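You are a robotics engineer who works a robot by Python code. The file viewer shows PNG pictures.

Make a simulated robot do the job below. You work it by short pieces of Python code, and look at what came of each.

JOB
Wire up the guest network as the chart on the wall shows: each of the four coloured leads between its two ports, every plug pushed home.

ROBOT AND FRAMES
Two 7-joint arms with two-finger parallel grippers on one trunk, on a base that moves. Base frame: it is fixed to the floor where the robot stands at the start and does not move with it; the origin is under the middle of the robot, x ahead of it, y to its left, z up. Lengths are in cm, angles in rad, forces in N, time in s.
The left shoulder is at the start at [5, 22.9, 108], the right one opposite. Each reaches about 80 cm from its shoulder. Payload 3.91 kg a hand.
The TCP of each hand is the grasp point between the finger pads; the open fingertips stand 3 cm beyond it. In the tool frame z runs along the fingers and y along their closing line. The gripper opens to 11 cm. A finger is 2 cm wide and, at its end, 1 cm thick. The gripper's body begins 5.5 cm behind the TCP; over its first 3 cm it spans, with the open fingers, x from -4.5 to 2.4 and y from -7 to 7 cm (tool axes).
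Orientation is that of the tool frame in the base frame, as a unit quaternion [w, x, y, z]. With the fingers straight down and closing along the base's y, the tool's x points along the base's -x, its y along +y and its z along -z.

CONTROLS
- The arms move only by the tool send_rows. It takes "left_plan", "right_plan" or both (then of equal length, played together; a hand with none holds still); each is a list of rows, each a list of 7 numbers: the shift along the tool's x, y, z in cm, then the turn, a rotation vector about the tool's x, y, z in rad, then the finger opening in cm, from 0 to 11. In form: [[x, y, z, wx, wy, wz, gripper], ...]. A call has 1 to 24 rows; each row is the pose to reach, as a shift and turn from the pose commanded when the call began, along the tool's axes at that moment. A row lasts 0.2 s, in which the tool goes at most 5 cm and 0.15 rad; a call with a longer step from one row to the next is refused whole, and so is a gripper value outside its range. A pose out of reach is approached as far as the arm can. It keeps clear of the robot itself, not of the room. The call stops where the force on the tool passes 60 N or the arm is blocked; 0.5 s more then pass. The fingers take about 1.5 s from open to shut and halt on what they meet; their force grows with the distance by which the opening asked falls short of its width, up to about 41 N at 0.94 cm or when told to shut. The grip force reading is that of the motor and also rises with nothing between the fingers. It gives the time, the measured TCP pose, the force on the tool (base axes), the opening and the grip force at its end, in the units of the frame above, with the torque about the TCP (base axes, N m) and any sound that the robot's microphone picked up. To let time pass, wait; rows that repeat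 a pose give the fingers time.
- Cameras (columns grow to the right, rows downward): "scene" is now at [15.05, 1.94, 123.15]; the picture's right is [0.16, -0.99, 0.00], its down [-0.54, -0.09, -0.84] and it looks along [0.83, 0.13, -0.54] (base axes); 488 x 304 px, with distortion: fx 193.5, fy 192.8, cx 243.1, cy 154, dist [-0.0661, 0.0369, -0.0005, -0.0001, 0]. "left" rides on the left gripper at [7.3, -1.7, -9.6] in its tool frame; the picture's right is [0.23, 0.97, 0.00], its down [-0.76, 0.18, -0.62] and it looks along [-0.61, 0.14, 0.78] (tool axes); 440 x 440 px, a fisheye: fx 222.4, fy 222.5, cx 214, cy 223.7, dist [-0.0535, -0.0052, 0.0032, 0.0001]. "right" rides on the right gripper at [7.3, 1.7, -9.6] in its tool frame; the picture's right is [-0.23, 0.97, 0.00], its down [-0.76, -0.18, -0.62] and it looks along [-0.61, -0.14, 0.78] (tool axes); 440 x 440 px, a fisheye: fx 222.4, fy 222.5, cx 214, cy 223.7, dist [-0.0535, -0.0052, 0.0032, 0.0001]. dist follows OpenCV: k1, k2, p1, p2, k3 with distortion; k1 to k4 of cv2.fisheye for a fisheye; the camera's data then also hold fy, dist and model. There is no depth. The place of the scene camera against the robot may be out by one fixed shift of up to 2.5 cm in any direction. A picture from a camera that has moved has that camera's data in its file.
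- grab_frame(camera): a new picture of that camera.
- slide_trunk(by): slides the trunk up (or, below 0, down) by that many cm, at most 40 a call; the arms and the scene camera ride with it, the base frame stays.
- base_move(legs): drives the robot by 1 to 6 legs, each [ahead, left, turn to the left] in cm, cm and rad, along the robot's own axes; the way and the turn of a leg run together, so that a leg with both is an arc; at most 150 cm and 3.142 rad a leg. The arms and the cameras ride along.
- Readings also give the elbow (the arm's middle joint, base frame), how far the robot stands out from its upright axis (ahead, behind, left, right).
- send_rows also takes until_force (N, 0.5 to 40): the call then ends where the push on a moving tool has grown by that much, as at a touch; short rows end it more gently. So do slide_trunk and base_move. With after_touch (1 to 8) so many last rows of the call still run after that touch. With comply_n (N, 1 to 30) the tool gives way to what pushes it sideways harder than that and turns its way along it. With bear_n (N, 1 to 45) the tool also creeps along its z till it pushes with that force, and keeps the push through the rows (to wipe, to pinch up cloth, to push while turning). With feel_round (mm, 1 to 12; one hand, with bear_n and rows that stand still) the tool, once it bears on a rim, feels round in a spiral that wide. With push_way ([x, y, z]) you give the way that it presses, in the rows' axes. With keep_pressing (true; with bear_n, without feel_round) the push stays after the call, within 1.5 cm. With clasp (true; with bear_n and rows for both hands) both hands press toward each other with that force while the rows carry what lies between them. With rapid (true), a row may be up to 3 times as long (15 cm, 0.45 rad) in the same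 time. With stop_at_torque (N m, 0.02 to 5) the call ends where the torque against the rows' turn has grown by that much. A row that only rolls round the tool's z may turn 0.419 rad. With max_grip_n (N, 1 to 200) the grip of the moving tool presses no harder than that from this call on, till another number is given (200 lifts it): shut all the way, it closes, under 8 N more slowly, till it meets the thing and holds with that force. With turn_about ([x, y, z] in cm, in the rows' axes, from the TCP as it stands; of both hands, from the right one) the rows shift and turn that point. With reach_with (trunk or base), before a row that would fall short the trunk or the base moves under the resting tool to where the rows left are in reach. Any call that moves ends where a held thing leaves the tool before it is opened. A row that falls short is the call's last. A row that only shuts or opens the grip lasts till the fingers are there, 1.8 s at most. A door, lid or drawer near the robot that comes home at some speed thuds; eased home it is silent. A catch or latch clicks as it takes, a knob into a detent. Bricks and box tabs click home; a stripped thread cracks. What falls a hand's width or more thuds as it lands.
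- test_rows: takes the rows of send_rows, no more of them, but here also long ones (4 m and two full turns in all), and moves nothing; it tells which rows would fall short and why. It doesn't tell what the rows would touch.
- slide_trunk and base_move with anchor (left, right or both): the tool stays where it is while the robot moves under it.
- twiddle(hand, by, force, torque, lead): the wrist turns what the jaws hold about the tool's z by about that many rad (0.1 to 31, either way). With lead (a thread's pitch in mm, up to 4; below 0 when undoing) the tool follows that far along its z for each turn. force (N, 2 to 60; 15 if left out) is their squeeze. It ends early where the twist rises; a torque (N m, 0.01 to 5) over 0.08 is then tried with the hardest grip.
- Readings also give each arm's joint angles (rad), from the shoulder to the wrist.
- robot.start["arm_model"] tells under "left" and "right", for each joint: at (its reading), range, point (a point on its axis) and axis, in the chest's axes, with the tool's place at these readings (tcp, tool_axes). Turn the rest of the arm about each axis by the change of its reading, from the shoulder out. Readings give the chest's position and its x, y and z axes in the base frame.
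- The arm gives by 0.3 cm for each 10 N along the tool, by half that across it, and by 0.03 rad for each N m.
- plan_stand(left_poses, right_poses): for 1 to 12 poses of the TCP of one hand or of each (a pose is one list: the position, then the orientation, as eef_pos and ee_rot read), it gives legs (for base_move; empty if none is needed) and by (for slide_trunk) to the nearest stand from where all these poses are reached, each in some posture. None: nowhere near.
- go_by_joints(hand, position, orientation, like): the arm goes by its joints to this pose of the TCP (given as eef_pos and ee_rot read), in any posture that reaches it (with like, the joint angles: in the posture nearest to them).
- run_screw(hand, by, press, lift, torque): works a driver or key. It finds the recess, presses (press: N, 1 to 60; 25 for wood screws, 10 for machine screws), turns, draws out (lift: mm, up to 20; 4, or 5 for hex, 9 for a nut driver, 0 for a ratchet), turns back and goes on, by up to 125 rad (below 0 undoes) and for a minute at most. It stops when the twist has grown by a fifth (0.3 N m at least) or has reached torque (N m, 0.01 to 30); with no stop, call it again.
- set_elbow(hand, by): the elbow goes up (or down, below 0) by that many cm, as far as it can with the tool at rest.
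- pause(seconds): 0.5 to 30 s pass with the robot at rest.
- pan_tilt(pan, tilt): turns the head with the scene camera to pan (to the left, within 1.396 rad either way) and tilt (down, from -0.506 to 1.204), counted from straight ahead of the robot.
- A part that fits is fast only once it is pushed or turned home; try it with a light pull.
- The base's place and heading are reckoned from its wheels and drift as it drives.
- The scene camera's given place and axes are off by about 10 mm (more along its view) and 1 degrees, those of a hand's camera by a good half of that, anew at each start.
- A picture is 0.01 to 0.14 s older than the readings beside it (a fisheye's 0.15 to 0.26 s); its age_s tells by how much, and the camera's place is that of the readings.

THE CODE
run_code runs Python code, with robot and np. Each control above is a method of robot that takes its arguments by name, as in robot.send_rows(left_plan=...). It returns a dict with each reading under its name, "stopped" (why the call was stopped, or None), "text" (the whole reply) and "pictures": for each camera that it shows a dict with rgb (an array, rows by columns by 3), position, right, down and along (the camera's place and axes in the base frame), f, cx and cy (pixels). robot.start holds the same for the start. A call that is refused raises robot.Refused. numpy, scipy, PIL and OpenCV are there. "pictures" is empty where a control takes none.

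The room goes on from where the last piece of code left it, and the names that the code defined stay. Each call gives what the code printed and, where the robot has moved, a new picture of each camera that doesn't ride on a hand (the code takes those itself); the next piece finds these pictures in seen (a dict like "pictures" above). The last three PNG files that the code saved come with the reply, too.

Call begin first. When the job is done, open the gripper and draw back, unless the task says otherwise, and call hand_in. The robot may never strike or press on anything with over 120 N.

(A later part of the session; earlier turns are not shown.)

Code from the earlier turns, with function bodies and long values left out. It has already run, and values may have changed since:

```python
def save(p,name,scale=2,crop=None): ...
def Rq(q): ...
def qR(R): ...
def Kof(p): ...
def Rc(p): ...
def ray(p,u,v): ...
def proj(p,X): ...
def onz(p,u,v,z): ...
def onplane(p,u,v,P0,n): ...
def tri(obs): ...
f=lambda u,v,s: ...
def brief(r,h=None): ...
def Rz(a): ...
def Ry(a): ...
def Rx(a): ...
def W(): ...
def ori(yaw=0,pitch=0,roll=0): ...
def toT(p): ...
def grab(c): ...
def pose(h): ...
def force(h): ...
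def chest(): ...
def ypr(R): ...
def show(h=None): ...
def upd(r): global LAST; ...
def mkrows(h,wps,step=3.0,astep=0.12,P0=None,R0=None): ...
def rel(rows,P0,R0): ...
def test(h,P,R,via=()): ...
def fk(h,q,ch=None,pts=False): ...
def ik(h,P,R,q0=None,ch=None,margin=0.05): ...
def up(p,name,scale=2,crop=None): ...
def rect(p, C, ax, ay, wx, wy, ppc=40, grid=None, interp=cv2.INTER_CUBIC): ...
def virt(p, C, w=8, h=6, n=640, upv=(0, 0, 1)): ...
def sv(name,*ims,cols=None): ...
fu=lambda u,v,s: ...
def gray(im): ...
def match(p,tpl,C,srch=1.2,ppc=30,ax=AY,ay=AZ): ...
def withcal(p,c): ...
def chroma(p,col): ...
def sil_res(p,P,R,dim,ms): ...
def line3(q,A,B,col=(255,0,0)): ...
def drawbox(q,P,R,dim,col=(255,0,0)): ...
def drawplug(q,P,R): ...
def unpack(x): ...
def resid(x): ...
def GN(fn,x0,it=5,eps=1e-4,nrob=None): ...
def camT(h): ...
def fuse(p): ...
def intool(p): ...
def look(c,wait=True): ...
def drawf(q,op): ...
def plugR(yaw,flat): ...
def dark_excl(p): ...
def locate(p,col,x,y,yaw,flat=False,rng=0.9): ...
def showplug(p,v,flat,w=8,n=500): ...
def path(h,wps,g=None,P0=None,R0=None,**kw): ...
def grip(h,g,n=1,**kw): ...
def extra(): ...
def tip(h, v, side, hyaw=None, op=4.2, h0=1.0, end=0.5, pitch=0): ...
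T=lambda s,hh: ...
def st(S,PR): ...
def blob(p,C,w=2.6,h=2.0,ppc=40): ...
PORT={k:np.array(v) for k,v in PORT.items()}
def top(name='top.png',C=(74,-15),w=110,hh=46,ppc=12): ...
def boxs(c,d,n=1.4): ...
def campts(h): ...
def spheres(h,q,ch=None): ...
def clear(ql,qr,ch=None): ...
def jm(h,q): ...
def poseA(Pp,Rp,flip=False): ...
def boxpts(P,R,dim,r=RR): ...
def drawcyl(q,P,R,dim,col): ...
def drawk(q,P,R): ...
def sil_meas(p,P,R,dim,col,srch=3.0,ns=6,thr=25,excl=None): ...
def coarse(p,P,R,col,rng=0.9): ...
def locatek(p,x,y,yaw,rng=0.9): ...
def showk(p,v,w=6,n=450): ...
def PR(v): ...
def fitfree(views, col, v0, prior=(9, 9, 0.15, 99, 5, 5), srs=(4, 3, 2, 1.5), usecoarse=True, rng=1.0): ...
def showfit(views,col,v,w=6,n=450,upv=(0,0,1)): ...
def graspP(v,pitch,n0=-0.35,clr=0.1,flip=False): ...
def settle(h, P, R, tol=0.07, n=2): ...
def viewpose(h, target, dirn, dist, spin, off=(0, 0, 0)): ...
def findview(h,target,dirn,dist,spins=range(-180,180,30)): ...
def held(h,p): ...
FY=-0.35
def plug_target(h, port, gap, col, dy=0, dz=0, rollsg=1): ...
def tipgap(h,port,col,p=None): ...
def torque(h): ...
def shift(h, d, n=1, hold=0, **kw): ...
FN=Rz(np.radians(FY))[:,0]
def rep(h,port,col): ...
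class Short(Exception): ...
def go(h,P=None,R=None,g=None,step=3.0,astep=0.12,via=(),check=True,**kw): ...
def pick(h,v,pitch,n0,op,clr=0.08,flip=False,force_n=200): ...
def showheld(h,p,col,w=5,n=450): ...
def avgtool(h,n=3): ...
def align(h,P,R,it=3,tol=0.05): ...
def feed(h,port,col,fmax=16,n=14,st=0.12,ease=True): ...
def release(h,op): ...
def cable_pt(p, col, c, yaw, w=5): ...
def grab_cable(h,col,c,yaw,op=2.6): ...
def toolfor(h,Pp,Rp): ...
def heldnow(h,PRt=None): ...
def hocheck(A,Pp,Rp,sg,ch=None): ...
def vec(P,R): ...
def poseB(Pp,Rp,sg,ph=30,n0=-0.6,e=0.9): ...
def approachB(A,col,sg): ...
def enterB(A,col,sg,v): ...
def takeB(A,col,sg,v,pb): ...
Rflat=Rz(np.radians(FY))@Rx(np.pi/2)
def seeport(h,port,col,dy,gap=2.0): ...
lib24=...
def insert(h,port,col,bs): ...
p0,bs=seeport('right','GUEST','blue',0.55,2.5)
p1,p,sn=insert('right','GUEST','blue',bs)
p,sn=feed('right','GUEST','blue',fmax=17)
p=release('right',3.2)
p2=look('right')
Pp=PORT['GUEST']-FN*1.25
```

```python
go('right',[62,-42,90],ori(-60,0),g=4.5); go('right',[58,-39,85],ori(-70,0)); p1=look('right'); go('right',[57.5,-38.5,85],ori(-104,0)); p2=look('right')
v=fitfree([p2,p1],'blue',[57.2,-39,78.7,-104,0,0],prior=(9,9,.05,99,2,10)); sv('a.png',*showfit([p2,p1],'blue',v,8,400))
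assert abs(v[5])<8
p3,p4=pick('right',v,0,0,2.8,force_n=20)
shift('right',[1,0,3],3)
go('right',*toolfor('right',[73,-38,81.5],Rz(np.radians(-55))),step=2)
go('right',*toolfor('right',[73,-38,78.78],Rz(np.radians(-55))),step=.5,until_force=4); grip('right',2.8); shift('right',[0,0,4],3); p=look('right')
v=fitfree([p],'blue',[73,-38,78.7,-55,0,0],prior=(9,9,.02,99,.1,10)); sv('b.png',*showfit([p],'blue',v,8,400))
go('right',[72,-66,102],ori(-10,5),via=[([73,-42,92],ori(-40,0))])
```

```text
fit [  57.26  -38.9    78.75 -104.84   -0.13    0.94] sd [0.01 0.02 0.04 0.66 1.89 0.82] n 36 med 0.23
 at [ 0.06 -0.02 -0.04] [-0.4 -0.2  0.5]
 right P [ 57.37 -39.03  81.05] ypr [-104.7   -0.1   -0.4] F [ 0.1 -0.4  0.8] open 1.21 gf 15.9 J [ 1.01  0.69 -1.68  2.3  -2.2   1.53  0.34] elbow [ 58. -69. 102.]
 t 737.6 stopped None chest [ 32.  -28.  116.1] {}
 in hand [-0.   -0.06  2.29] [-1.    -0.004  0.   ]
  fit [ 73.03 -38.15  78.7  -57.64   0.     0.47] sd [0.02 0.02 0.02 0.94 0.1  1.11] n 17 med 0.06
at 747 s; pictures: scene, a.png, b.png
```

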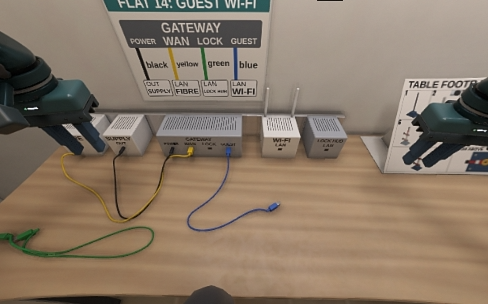

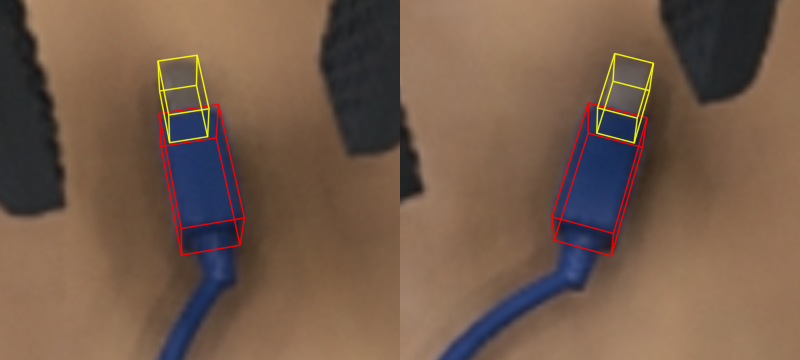

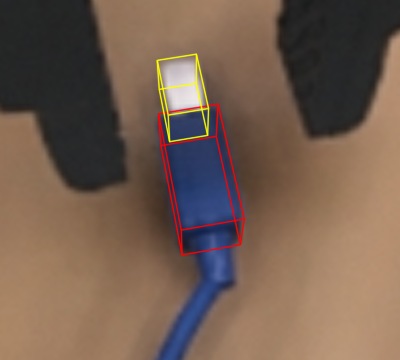

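```python
go('left',[70,-28,94],ori(-25,0),g=4.5); go('left',[72,-37.5,85.5],ori(-15,0)); p1=look('left')
go('left',[73.5,-39,85],ori(-57,0)); p2=look('left')
v=fitfree([p2,p1],'blue',v,prior=(9,9,.03,99,.1,5)); assert abs(v[5])<6
v[4]=0; v[5]=0; v[2]=78.68
p3,p4=pick('left',v,0,2.42,2.4)
shift('left',[0.5,0,5],4); p5=look('left')
Rp=Rz(np.radians(20))@Rx(np.radians(-48)); Pp=np.array([79,-32,95.]); hocheck('left',Pp,Rp,-1)
go('left',*toolfor('left',[78,-37,90],Rz(np.radians(-20))),step=2)
go('left',*toolfor('left',Pp,Rp),step=2); S=look('scene')
go('right',[72,-56,104],ori(10,20))
v,pb,pa=approachB('left','blue',-1); show()
sv('a.png',showheld('left',p5,'blue',7,440),*showfit([pb,pa],'blue',v,8,440))
```

```text
fit [ 73.15 -38.14  78.69 -58.16  -0.    -0.15] sd [0.02 0.02 0.03 0.79 0.1  1.  ] n 35 med 0.12
 at [0.13 0.04 0.03] [0.5 0.1 0. ]
 left P [ 74.66 -40.12  81.17] ypr [-58.1  -0.5  -0. ] F [ 0.9 -1.3  0.5] open 0.65 gf 40.8 J [ 1.26 -0.18 -1.71  1.1  -1.8   1.37 -2.83] elbow [ 66. -12. 107.]
 t 761.2 stopped None chest [ 31.9 -28.1 116.2] {}
 in hand [ 2.41 -0.16  2.48] [-1.    -0.002 -0.008]
[ 79. -32.  95.] err 0.0 clear [ 3.4 17. ] jm 0.72 0.53 [ 1.2  0.6 -1.4  1.8 -1.8  0.8 -1.7] [ 1.2  0.9 -1.4  2.  -1.7  0.7 -2.2]
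 expected [ 79.2  -31.87  95.21  19.68  -0.32 -48.08]
  fit [ 79.13 -31.91  95.19  20.51   0.3  -49.07] sd [0.03 0.01 0.01 0.84 0.93 0.79] n 25 med 0.2
 left P [ 80.91 -29.35  96.87] ypr [ 19.9  -1.4 -48.1] F [-0.6  0.3 -0.2] open 0.65 gf 41.5 J [ 1.13  0.56 -1.22  1.78 -1.8   0.91 -1.71] elbow [ 62.  10. 105.]
 right P [ 77.07 -35.81  98.61] ypr [19.5 37.1 41.6] F [ 0.1 -0.5  0.4] open 4.51 gf 0.1 J [ 1.34  0.95 -1.47  2.04 -1.59  0.7  -2.26] elbow [ 56. -75. 112.]
 t 775.5 stopped None chest [ 32.  -28.  116.1] {}
at 776 s; pictures: scene, a.png
```

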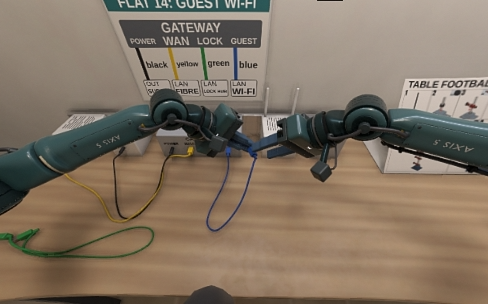

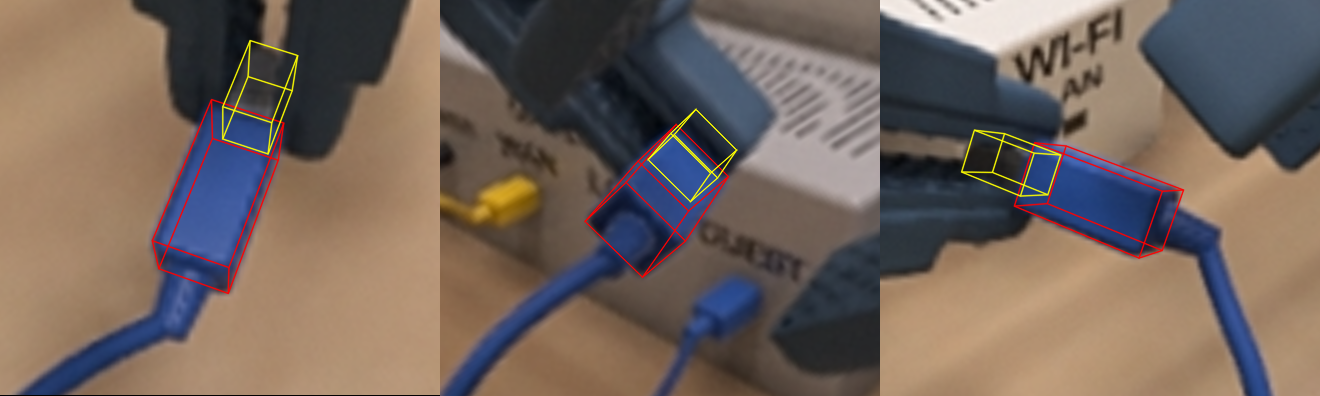

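```python
v,pb0,pa0=enterB('left','blue',-1,v)
pb,pa=takeB('left','blue',-1,v,pb0)
Pp_,Rp_=heldnow('right',pb['tool'])
go('left',[72,-2,106],ori(10,5))
P,R=plug_target('right','WIFI',9,'blue',2,8); go('right',P,R,step=2)
p0,bs=seeport('right','WIFI','blue',0.55,2.5); show('right')
sv('a.png',drawplug(virt(pa,Pp_,7,6.3,440),Pp_,Rp_),virt(p0,PORT['WIFI'],7,6.3,440),showheld('right',p0,'blue',6,440),cols=3)
```

```text
fit [ 79.07 -31.91  95.28  20.51   0.3  -49.07] sd [0.06 0.04 0.03 0.05 0.05 0.05] n 12 med 0.21
 B error (tool axes) [0.03 0.13 0.04] [ 0.  -0.1 -0.1] [-0.3  0.4  1.1]
  fit [ 78.98 -31.81  95.26  20.51   0.3  -49.07] sd [0.06 0.05 0.05 0.05 0.05 0.05] n 12 med 0.1
 B error (tool axes) [ 0.14  0.01 -0.06] [ 0.  -0.1 -0.1] [-0.1  0.4  0. ]
  fit [ 78.92 -31.82  95.33  20.51   0.3  -49.07] sd [0.06 0.04 0.04 0.05 0.05 0.05] n 13 med 0.06
 B error (tool axes) [-0.05 -0.02 -0.05] [-0.4  0.1  0.3] [0.4 0.6 0.1]
 in B [-0.57 -0.02  2.35] [-0.865 -0.001  0.502]
 left P [ 80.9  -29.34  96.88] ypr [ 20.   -1.3 -48.1] F [-0.4 -0.8 -0.1] open 0.65 gf 40.9 J [ 1.13  0.56 -1.22  1.78 -1.8   0.91 -1.71] elbow [ 62.  10. 105.]
 right P [ 77.71 -33.53  96.64] ypr [20.6 37.5 40.5] F [-0.2  0.2  0.6] open 1.47 gf 9.1 J [ 1.31  0.87 -1.49  2.   -1.7   0.68 -2.21] elbow [ 58. -73. 111.]
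 t 786.0 stopped None chest [ 32.  -28.  116.1] {}
 left P [ 80.9  -29.34  96.88] ypr [ 20.   -1.3 -48.1] F [ 0.2 -0.4 -0.4] open 2.99 gf 0.0 J [ 1.13  0.56 -1.22  1.78 -1.8   0.91 -1.71] elbow [ 62.  10. 105.]
 right P [ 77.7  -33.51  96.64] ypr [20.8 37.7 40.4] F [-0.2  0.5  0.2] open 1.42 gf 38.0 J [ 1.31  0.87 -1.49  2.   -1.7   0.68 -2.21] elbow [ 58. -73. 111.]
 t 787.9 stopped None chest [ 32.  -28.  116.1] {}
  None
  None
  None
 right P [ 85.86 -41.49  84.59] ypr [-0.5 30.4 -0.1] F [-0.5  0.2 -0.4] open 1.42 gf 38.3 J [ 1.33  0.61 -1.73  1.71 -2.35  1.14 -1.79] elbow [ 63. -67. 109.]
 t 799.3 stopped None chest [ 31.9 -28.1 116.1] {}
at 799 s; pictures: scene, a.png
```

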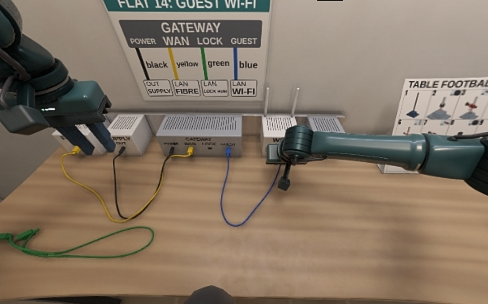

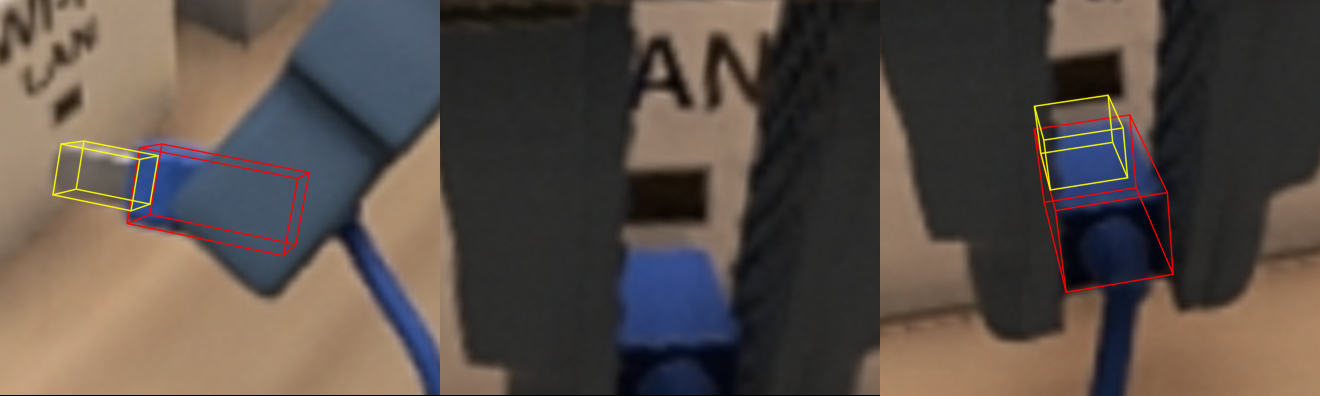

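```python
p0,bs=seeport('right','WIFI','blue',0.85,2.5)
lib24=lib24.replace(">0.5:",">0.38:"); exec(lib24)
p1,p,sn=insert('right','WIFI','blue',bs)
sv('a.png',*[virt(x,PORT['WIFI'],7,7,440) for x in(p0,p1,p)])
```

```text
None
  None
  None
[ 92.65 -42.    82.66]
 aligned [-0.06 -0.05 -0.1 ] [-0.1  0.1  0. ]
[-0.739  0.045  0.111]
STOP stopped in row 9 (right hand): the force on the tool changed by as much as was asked; the commanded pose now lies on the row's line, as far along as t
 tip [-0.16  0.02  0.15] F [ 0.1 -2.  -0.1] T [-0.06 -0.06 -0.11] open 1.42
 tip [-0.12  0.    0.17] F [ 0.3 -1.   0.9] T [-0.01 -0.01 -0.06] open 1.42
 tip [-0.09 -0.01  0.17] F [-3.1 -0.4  0.3] T [-0.02  0.02 -0.02] open 1.42
 tip [-0.01  0.01  0.21] F [-2.3 -0.6  0.3] T [-0.02  0.07 -0.02] open 1.42
 tip [ 0.01 -0.02  0.09] F [-3.4 -2.2  1.7] T [ 0.01 -0.01 -0.14] open 1.42
 tip [ 0.06 -0.02  0.09] F [-4.9 -2.5  2.1] T [-0.04  0.04 -0.13] open 1.42
 tip [0.27 0.03 0.19] F [-4.3 -1.5  1.3] T [-0.04  0.04 -0.07] open 1.42
 tip [0.29 0.03 0.15] F [-3.8 -0.2  0.4] T [ 0.01  0.05 -0.02] open 1.42
 tip [ 0.39 -0.02  0.13] F [-6.1 -0.4 -0.3] T [0.01 0.13 0.01] open 1.42
 tip [ 0.48 -0.    0.22] F [-8.1 -0.4  0.2] T [-0.02  0.13 -0.06] open 1.42
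 tip [ 0.5  -0.    0.21] F [-8.2 -0.6  1.2] T [ 0.    0.11 -0.02] open 1.42
 tip [ 0.47 -0.05  0.09] F [-10.7  -1.7   1.7] T [-0.02  0.16 -0.06] open 1.42
 tip [ 0.61 -0.02  0.14] F [-11.9  -1.4   1.2] T [-0.03  0.17 -0.06] open 1.42
  > heard: snap
 tip [ 0.86 -0.05  0.17] F [-10.1  -0.4   1.2] T [-0.02  0.13 -0.04] open 1.42
 tip [ 0.98 -0.02  0.1 ] F [-11.1  -1.9   0.7] T [ 0.01  0.15 -0.05] open 1.42
 tip [ 0.98 -0.01  0.11] F [-12.4  -0.7   2.7] T [-0.01  0.19 -0.06] open 1.42
 tip [ 1.02 -0.01  0.12] F [-13.8  -0.    2.6] T [-0.01  0.23 -0.02] open 1.42
 tip [ 0.95 -0.03  0.13] F [-18.8  -0.6   2.6] T [-0.    0.26 -0.09] open 1.42
snapped True
at 829 s; pictures: scene, a.png
```

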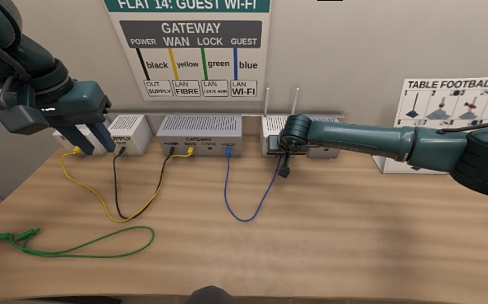

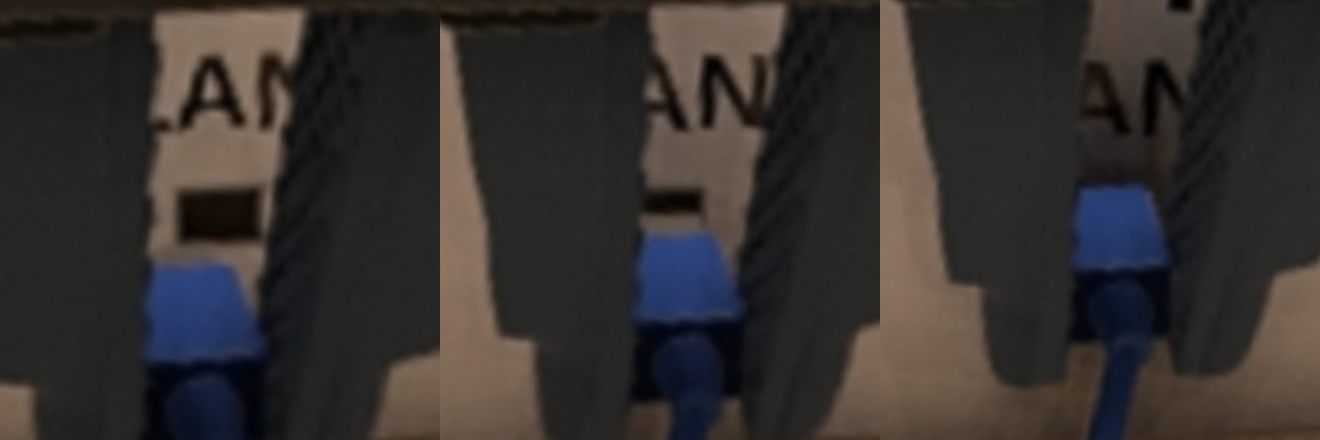

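```python
p=release('right',3.2); shift('right',[-0.3,0,5.5],4); go('right',[83,-50,88],ori(40,30),g=10,via=[([86,-44,91],ori(10,30))]); p2=look('right')
Pp=PORT['WIFI']-FN*1.25
v=fitfree([p2],'blue',np.r_[Pp,FY,0,90],prior=(.5,.03,.03,1,1,1),usecoarse=False)
sv('a.png',virt(p,PORT['WIFI'],7,7,440),virt(p2,Pp,7,7,440),drawplug(virt(p2,Pp,7,7,440),Pp,Rflat))
go('right',[72,-60,102],ori(-10,5),g=4)
go('left',[64,20,97],ori(45,0),g=9); go('left',[63,27,89],ori(45,10)); p1=look('left'); go('left',[64,27,89],ori(130,10)); p2=look('left'); show('left')
sv('b.png',virt(p1,[64,27,79],16,14,660),virt(p2,[64,27,79],16,14,660))
```

```text
before opening F [-2.5  0.2 -0.5]
  fit [ 91.25 -41.96  82.71  -0.12   0.16  89.98] sd [0.05 0.03 0.02 0.92 0.85 0.96] n 14 med 0.26
 left P [64.14 26.83 88.86] ypr [129.7  10.2  -0. ] F [0.3 0.7 0.6] open 8.95 gf 0.0 J [ 1.09  1.62 -1.37  1.74 -1.72  1.42 -0.73] elbow [ 37.  26. 116.]
 t 846.4 stopped None chest [ 32.  -28.1 116. ] {}
at 846 s; pictures: scene, a.png, b.png
```

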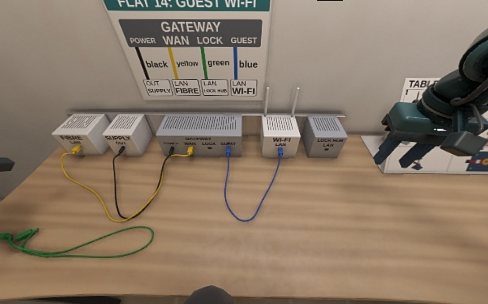

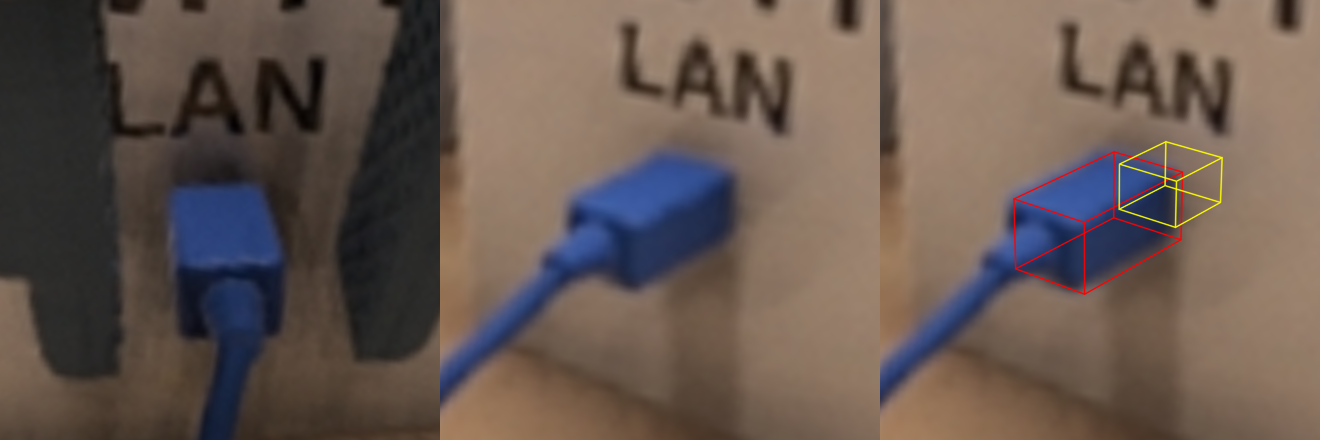

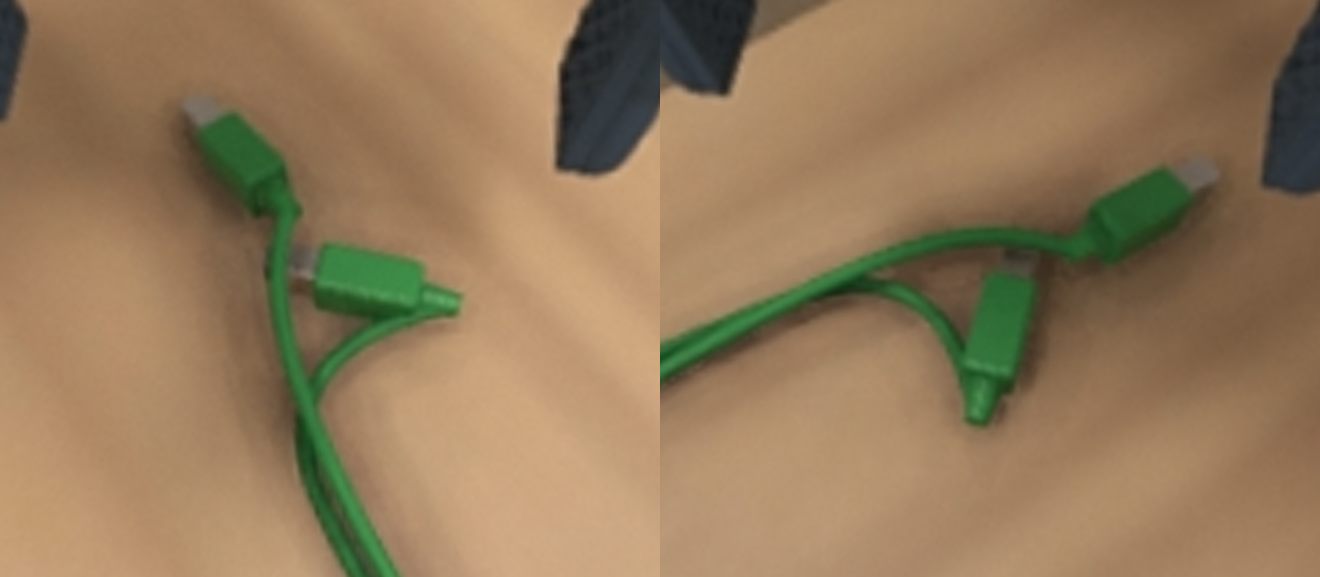

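```python
go('left',[64.5,31,85.5],ori(88,0),g=4.5); p3=look('left')
v=fitfree([p3,p1,p2],'green',[64.5,31,78.7,88,0,0],prior=(9,9,.1,99,3,15),rng=1.5); sv('a.png',*showfit([p3,p1,p2],'green',v,8,440))
```

```text
fit [64.56 31.25 78.81 85.9  -1.35 -0.69] sd [0.01 0.03 0.04 0.89 2.41 1.29] n 46 med 0.49
at 849 s; pictures: scene, a.png
```

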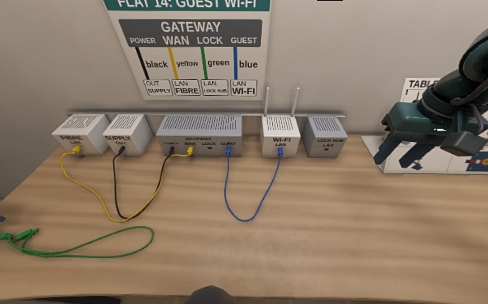

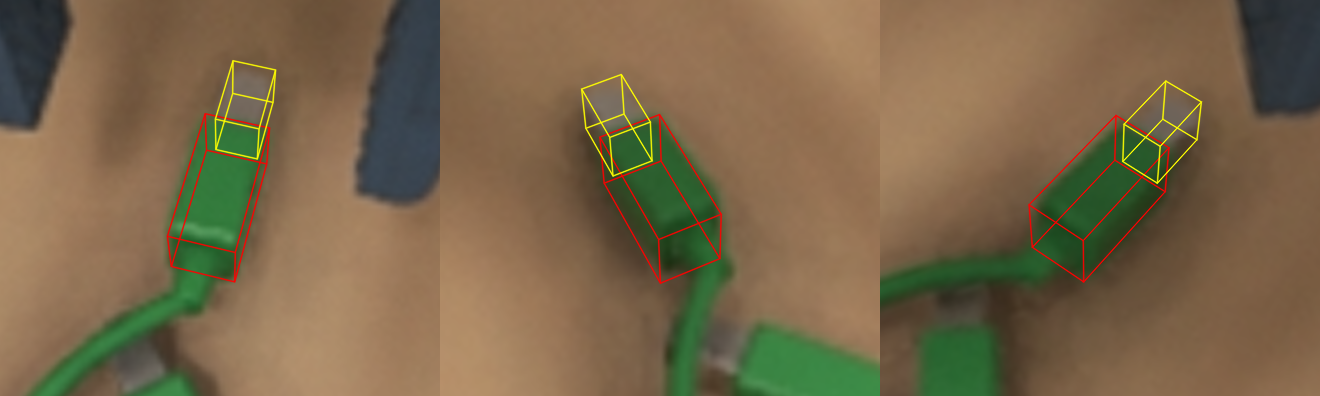

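```python
v=fitfree([p3,p1,p2],'green',[64.56,31.3,78.9,87,-8,0],prior=(9,9,.5,99,20,15),usecoarse=False,srs=(3,3,2,1.5)); sv('a.png',*showfit([p3,p1,p2],'green',v,6,440))
```

```text
fit [ 64.57  31.22  78.91  86.33 -11.75   0.08] sd [0.01 0.02 0.04 0.74 2.51 1.17] n 48 med 0.48
at 849 s; pictures: a.png
```

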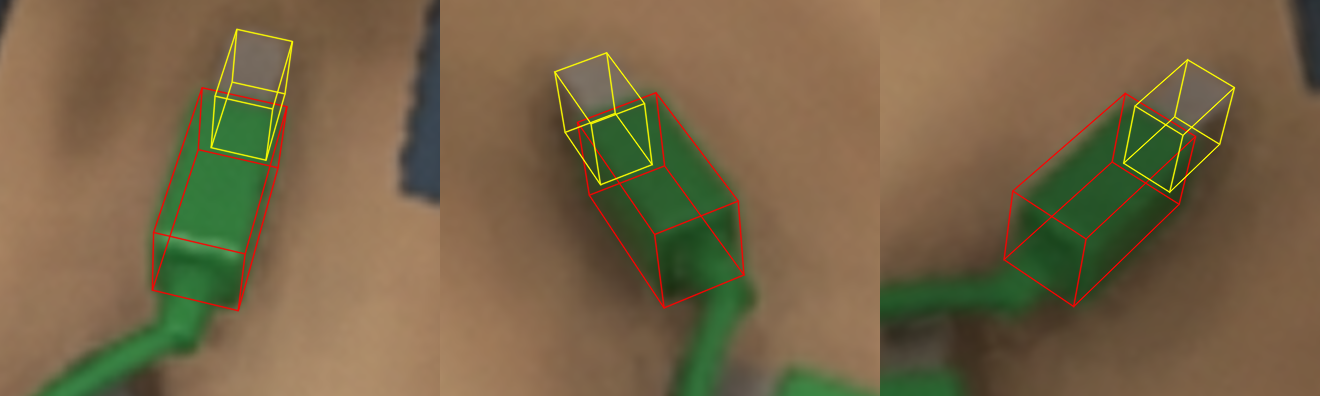

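```python
v[4]=-10; v[5]=0
p3,p4=pick('left',v,0,2.5,2.4)
shift('left',[0,-1,8],6); p5=look('left')
go('left',*toolfor('left',[69,18,101],Rz(np.radians(70))),step=2); S=look('scene')
sv('a.png',showheld('left',p4,'green',7,440),showheld('left',p5,'green',7,440)); top(C=(74,-10))
```

```text
at [-0.06 -0.1   0.09] [ 0.5 -0.6 -0.8]
 left P [64.61 33.6  81.15] ypr [86.5  0.3  0.1] F [-0.2  0.3  0.6] open 0.65 gf 40.3 J [ 0.95  1.54 -1.45  1.35 -1.48  1.07 -1.85] elbow [ 39.  26. 114.]
 t 855.3 stopped None chest [ 32.  -28.1 116. ] {}
 in hand [ 2.42 -0.05  2.24] [-0.984 -0.003  0.18 ]
at 860 s; pictures: scene, a.png, top.png
```

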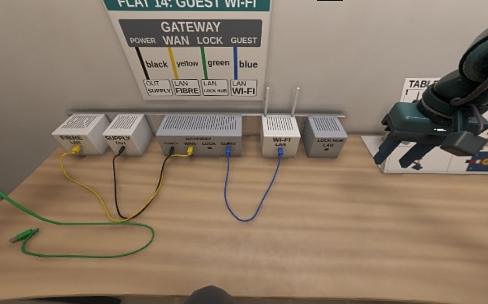

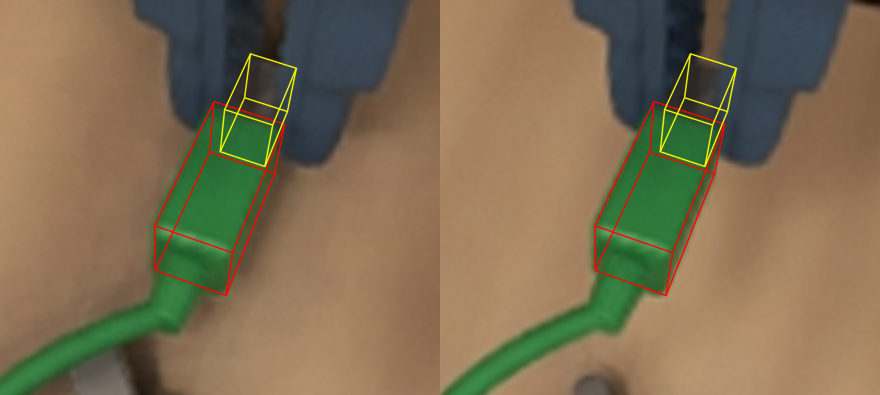

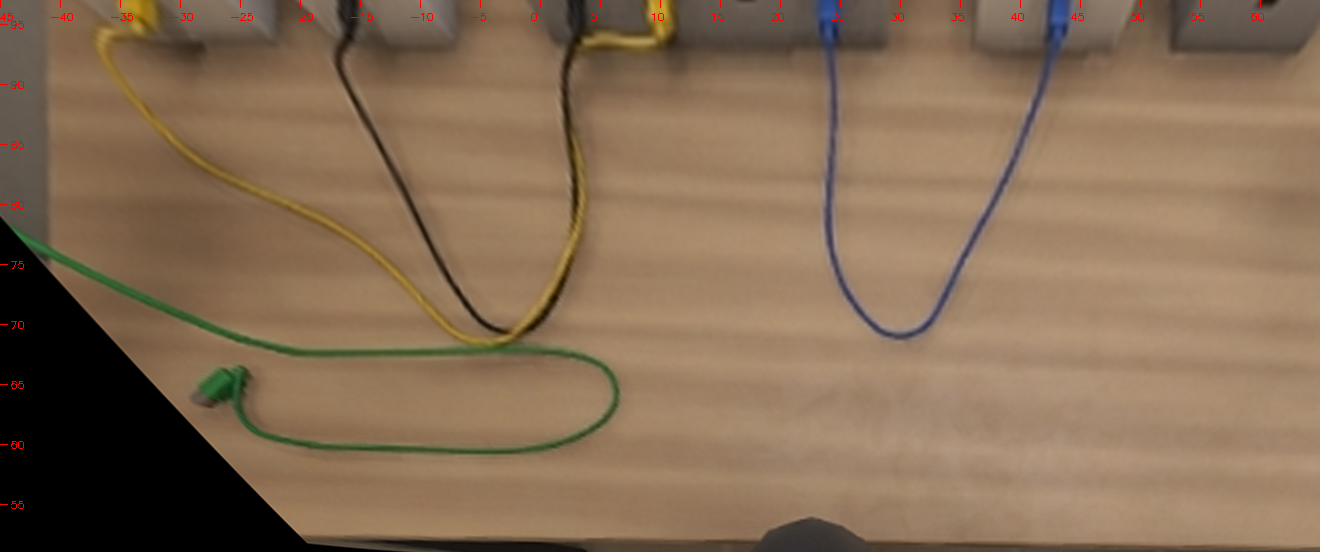

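```python
upd(robot.slide_trunk(by=4))
Rp=Rz(np.radians(20))@Rx(np.radians(-48)); Pp=np.array([78,-27,101.]); hocheck('left',Pp,Rp,-1)
go('left',*toolfor('left',[77,-3,106],Rz(np.radians(35))),step=2); S1=look('scene')
go('left',*toolfor('left',Pp,Rp),step=2); S=look('scene')
go('right',[72,-52,108],ori(10,20))
v,pb,pa=approachB('left','green',-1)
v=fitfree([pb,pa],'green',v,prior=(.3,.3,.3,2,6,2),usecoarse=False,srs=(2,1.5)); show()
sv('a.png',*showfit([pb,pa],'green',v,7,600)); sv('s.png',S1,S)
```

```text
[ 78. -27. 101.] err 0.0 clear [ 2.6 23. ] jm 0.48 0.5 [ 1.3  0.8 -1.4  2.  -2.   0.8 -1.4] [ 1.3  0.7 -1.4  2.  -1.8  0.7 -2. ]
 expected [ 78.01 -26.9  100.99  19.98   0.3  -47.86]
  fit [ 77.82 -26.88 101.    20.44   0.29 -47.26] sd [0.02 0.01 0.01 0.83 0.91 0.77] n 25 med 0.1
  fit [ 77.82 -26.88 101.    20.51   0.45 -47.17] sd [0.02 0.01 0.01 0.84 1.   0.78] n 25 med 0.1
 left P [ 79.19 -24.52 102.6 ] ypr [ 19.7  15.8 -47.8] F [-0.1  0.  -0.5] open 0.65 gf 40.9 J [ 1.09  0.73 -1.19  2.03 -2.08  0.94 -1.46] elbow [ 59.  14. 110.]
 right P [ 76.   -31.09 104.68] ypr [20.6 38.5 42.2] F [-0.7  0.4  0.6] open 4.57 gf 0.1 J [ 1.44  0.84 -1.55  2.07 -1.72  0.67 -2.03] elbow [ 59. -73. 118.]
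 t 876.5 stopped None chest [ 32.  -28.2 120.5] {}
at 876 s; pictures: scene, a.png, s.png
```

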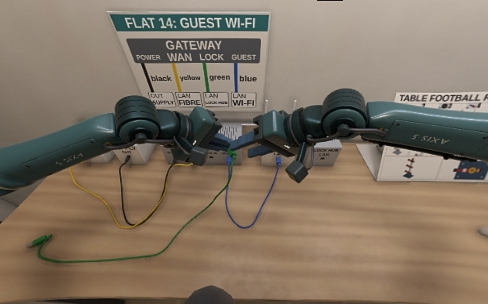

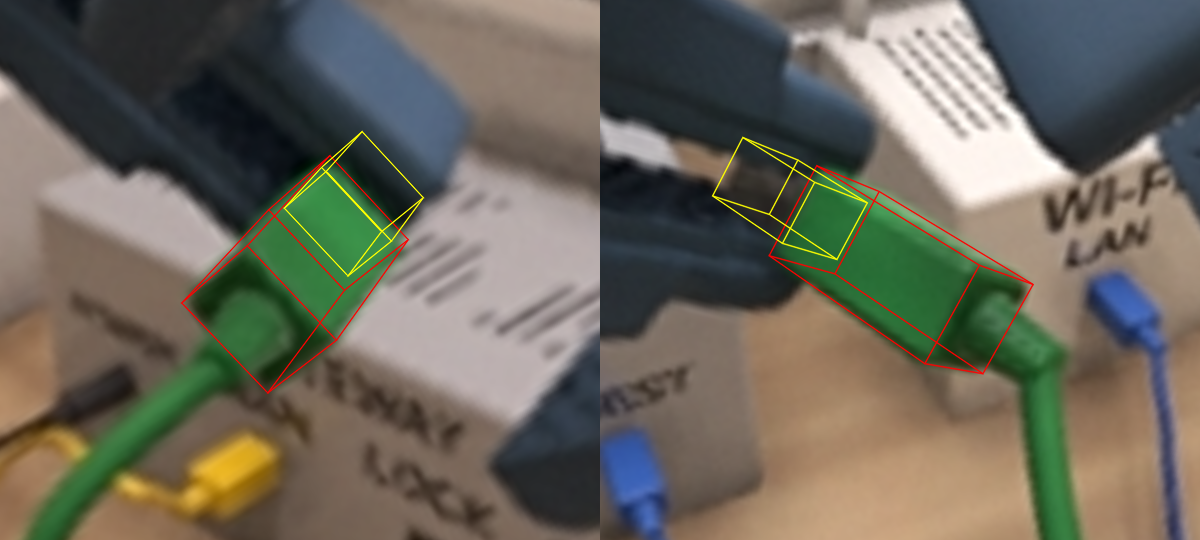

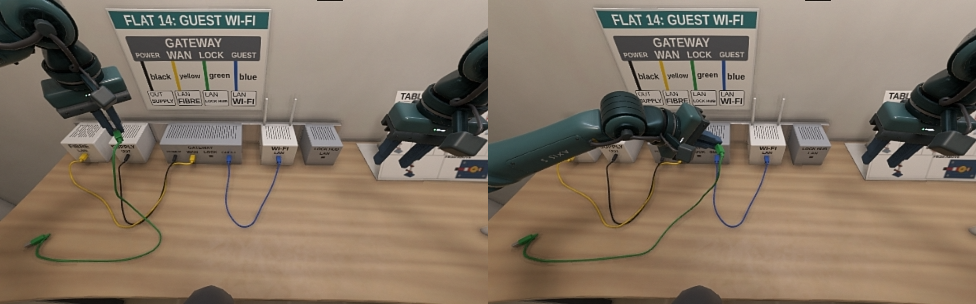

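```python
v,pb0,pa0=enterB('left','green',-1,v)
pb,pa=takeB('left','green',-1,v,pb0)
Pp_,Rp_=heldnow('right',pb['tool'])
go('left',[72,2,110],ori(10,5))
P,R=plug_target('right','HUB',13,'green',14,14); go('right',P,R,step=2)
P,R=plug_target('right','HUB',8,'green',0,9); go('right',P,R,step=2)
p0,bs=seeport('right','HUB','green',0.7,2.5); show('right'); top(C=(74,-15))
sv('a.png',drawplug(virt(pa,Pp_,7,6.3,440),Pp_,Rp_),virt(p0,PORT['HUB'],7,6.3,440),showheld('right',p0,'green',6,440),cols=3)
```

```text
fit [ 77.82 -26.91 100.95  20.51   0.45 -47.17] sd [0.08 0.05 0.04 0.05 0.05 0.05] n 5 med 0.03
 B error (tool axes) [ 0.1  -0.11 -0.03] [-0.3  0.2 -0. ] [ 0.6 -0.1 -0.8]
  fit [ 77.82 -26.93 100.94  20.51   0.45 -47.17] sd [0.1  0.06 0.09 0.05 0.05 0.05] n 4 med 0.01
 B error (tool axes) [ 0.04  0.08 -0.06] [ 0.4 -0.1  0.1] [ 0.3  0.3 -0.3]
  fit [ 77.81 -26.89 100.96  20.51   0.45 -47.17] sd [0.09 0.05 0.09 0.05 0.05 0.05] n 4 med 0.02
 B error (tool axes) [-0.07  0.02  0.04] [-0.3  0.2 -0. ] [ 0.1  0.6 -0.2]
 in B [-0.59  0.02  2.44] [-0.865  0.004  0.503]
 left P [ 79.19 -24.52 102.6 ] ypr [ 19.7  15.8 -47.8] F [-0.4 -0.1  0. ] open 0.65 gf 41.0 J [ 1.09  0.73 -1.19  2.03 -2.08  0.94 -1.46] elbow [ 59.  14. 110.]
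 right P [ 76.59 -28.66 102.35] ypr [20.7 38.9 42.6] F [ 0.3  0.5 -0.5] open 1.47 gf 8.4 J [ 1.39  0.75 -1.57  2.01 -1.82  0.64 -1.97] elbow [ 61. -70. 116.]
 t 886.6 stopped None chest [ 32.  -28.2 120.5] {}
 left P [ 79.19 -24.51 102.6 ] ypr [ 19.7  15.8 -47.8] F [-0.  -1.1 -0.2] open 2.98 gf 0.2 J [ 1.09  0.73 -1.19  2.03 -2.08  0.94 -1.46] elbow [ 59.  14. 110.]
 right P [ 76.6  -28.67 102.34] ypr [20.7 38.9 42.6] F [-0.6 -0.5 -0.2] open 1.40 gf 36.8 J [ 1.39  0.75 -1.57  2.01 -1.82  0.64 -1.97] elbow [ 61. -70. 116.]
 t 888.6 stopped None chest [ 32.  -28.2 120.5] {}
  None
  None
  None
 right P [ 85.72 -57.36  84.71] ypr [-0.7 30.2 -0.1] F [ 0.7  0.4 -0.3] open 1.40 gf 36.5 J [ 1.36  0.94 -1.91  1.66 -2.31  0.78 -1.99] elbow [ 57. -75. 115.]
 t 902.5 stopped None chest [ 31.9 -28.2 120.6] {}
at 903 s; pictures: scene, top.png, a.png
```

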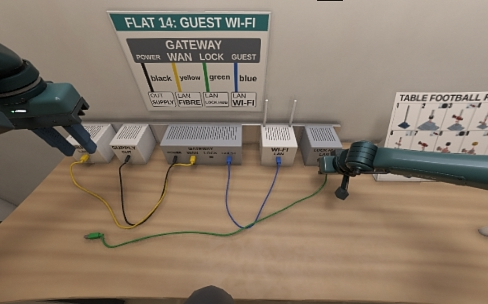

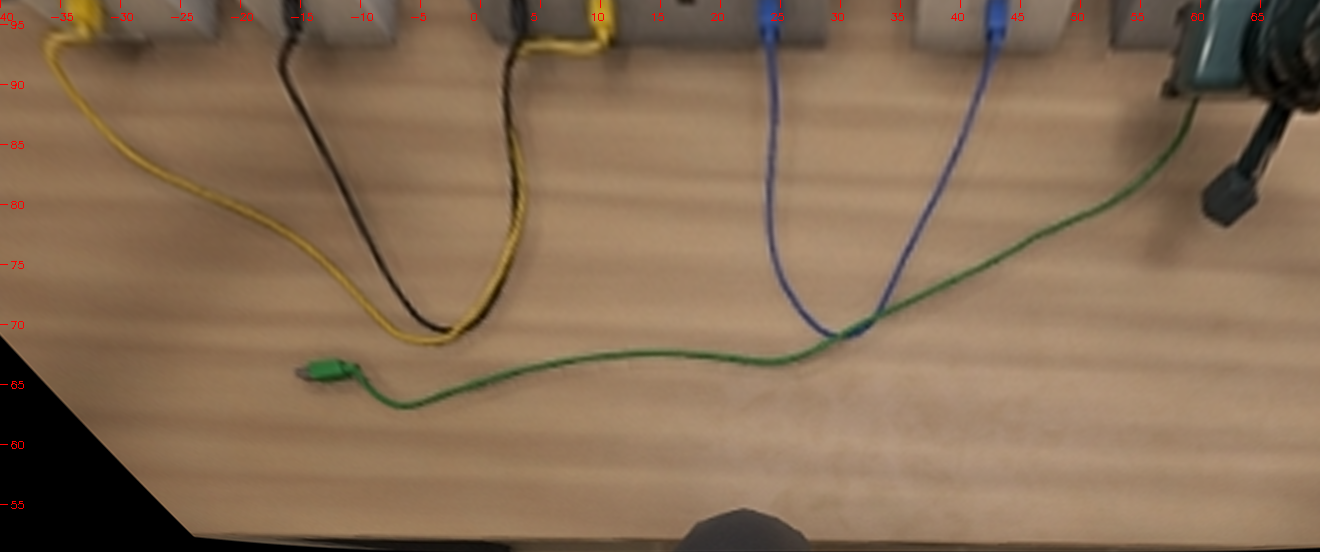

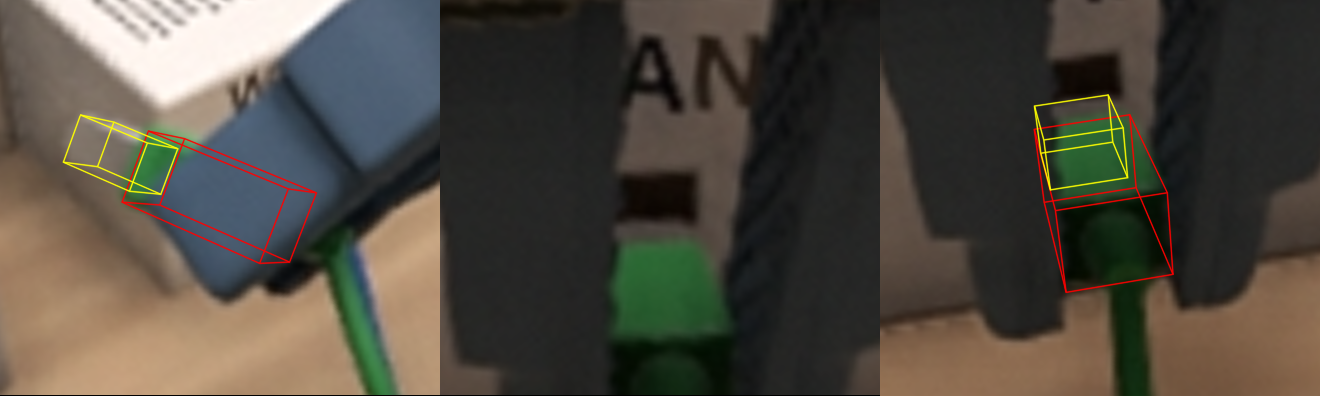

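```python
shift('right',[0,0.3,0],1,1); ps=[look('right') for i in range(3)]; bs=[blob(p,PORT['HUB'],1.7,1.5) for p in ps]; print(bs); bs=[b[0] for b in bs if b and abs(b[1][0]-1.37)<.12]
p1,p,sn=insert('right','HUB','green',bs)
sv('a.png',*[virt(x,PORT['HUB'],7,7,440) for x in(ps[0],p1,p)])
```

```text
[(array([ 92.5  , -58.082,  82.619]), (np.float64(1.35), np.float64(0.925))), (array([ 92.5  , -58.09 ,  82.619]), (np.float64(1.325), np.float64(0.925))), (array([ 92.5  , -58.092,  82.617]), (np.float64(1.35), np.float64(0.925)))]
[ 92.5   -58.077  82.627]
 aligned [-0.01 -0.01 -0.01] [0.2 0.1 0.2]
[-0.788  0.029  0.011]
STOP stopped in row 12 (right hand): the force on the tool changed by as much as was asked; the commanded pose now lies on the row's line, as far along as 
 tip [ 0.24 -0.03  0.01] F [ 1.9 -0.8  2. ] T [-0.01 -0.13 -0.05] open 1.4
 tip [0.29 0.04 0.05] F [ 2.6 -0.2  0.7] T [ 0.02 -0.08  0.04] open 1.4
 tip [0.27 0.11 0.12] F [-2.   1.7  0.9] T [ 0.02 -0.02  0.07] open 1.4
 tip [0.27 0.1  0.13] F [-1.9  1.9  1.1] T [ 0.04 -0.02  0.11] open 1.4
 tip [ 0.4  -0.02  0.09] F [-4.5  1.5  1.6] T [0.06 0.01 0.06] open 1.4
 tip [ 0.44 -0.04  0.08] F [-6.6  1.8  2.2] T [0.03 0.03 0.06] open 1.4
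 tip [0.49 0.01 0.02] F [-7.1  1.5  2.3] T [0.03 0.07 0.05] open 1.4
 tip [ 0.54  0.01 -0.03] F [-8.8  1.3  2.6] T [0.01 0.06 0.  ] open 1.4
 tip [ 0.6   0.01 -0.03] F [-9.9  1.   2.1] T [-0.02  0.03  0.02] open 1.4
 tip [ 0.56 -0.05  0.04] F [-11.3   1.2   1. ] T [0.01 0.16 0.03] open 1.4
 tip [ 0.58 -0.06  0.04] F [-11.6   0.1   1.3] T [0.05 0.12 0.01] open 1.4
 tip [ 0.88 -0.01  0.06] F [-7.6  0.3  0.9] T [ 0.02  0.16 -0.01] open 1.4
  > heard: snap
 tip [ 1.   -0.05  0.1 ] F [-8.7  1.2  1. ] T [0.02 0.14 0.01] open 1.4
 tip [ 1.01 -0.06  0.09] F [-11.5   0.7   2.4] T [-0.01  0.12  0.  ] open 1.4
 tip [1.09 0.01 0.07] F [-12.6   1.4   2.2] T [0.02 0.2  0.03] open 1.4
 tip [ 1.03 -0.01  0.03] F [-17.    1.2   2.1] T [0.02 0.18 0.02] open 1.4
snapped True
at 930 s; pictures: scene, a.png
```

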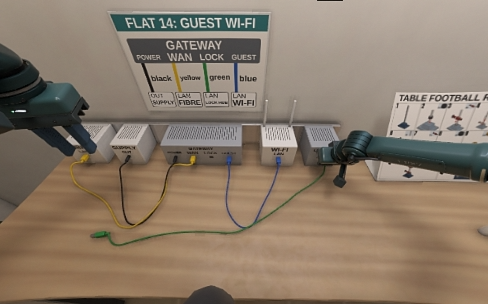

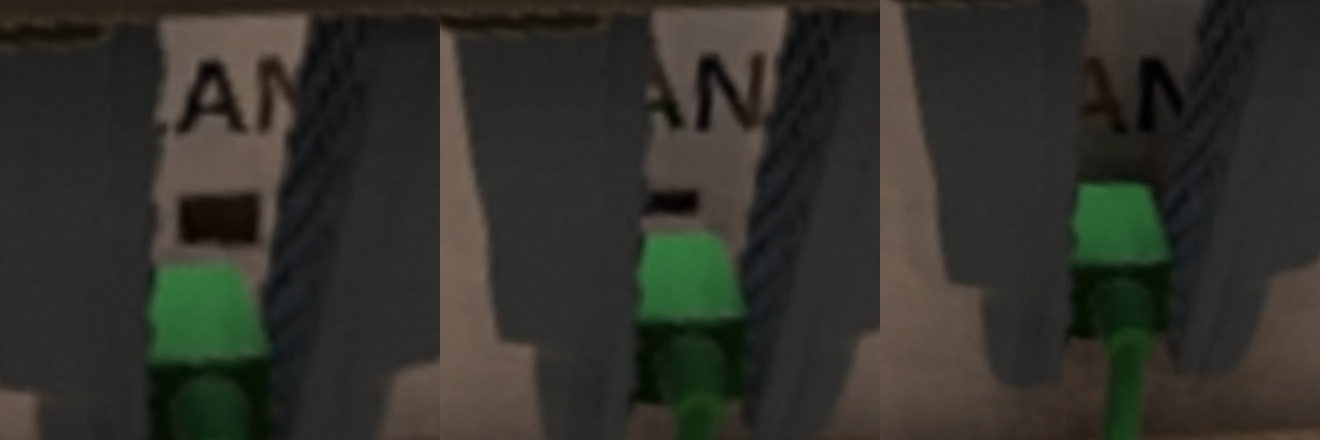

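```python
p=release('right',3.2); shift('right',[-0.3,0,5.5],4); go('right',[82,-52,88],ori(-40,25),g=10,via=[([85,-57,92],ori(-10,30))]); p2=look('right')
Pp=PORT['HUB']-FN*1.25
v=fitfree([p2],'green',np.r_[Pp,FY,0,90],prior=(.5,.03,.03,1,1,1),usecoarse=False)
sv('a.png',virt(p,PORT['HUB'],7,7,440),virt(p2,Pp,7,7,440),drawplug(virt(p2,Pp,7,7,440),Pp,Rflat))
go('right',[72,-56,104],ori(0,10),g=4); top(C=(74,-15))
go('left',[65,10,96],ori(30,0),g=8); go('left',[64,11,87],ori(25,10)); p1=look('left'); go('left',[66,11,86.5],ori(92,0)); p2=look('left'); go('left',[66,11,87],ori(150,10)); p3=look('left')
sv('b.png',*[virt(x,[66,11,79],10,9,440) for x in(p1,p2,p3)])
```

```text
before opening F [-3.4 -0.7  0.7]
  fit [ 91.19 -58.08  82.65  -0.59   0.07  90.  ] sd [0.04 0.02 0.02 0.91 0.86 0.96] n 16 med 0.2
at 949 s; pictures: scene, a.png, top.png, b.png
```

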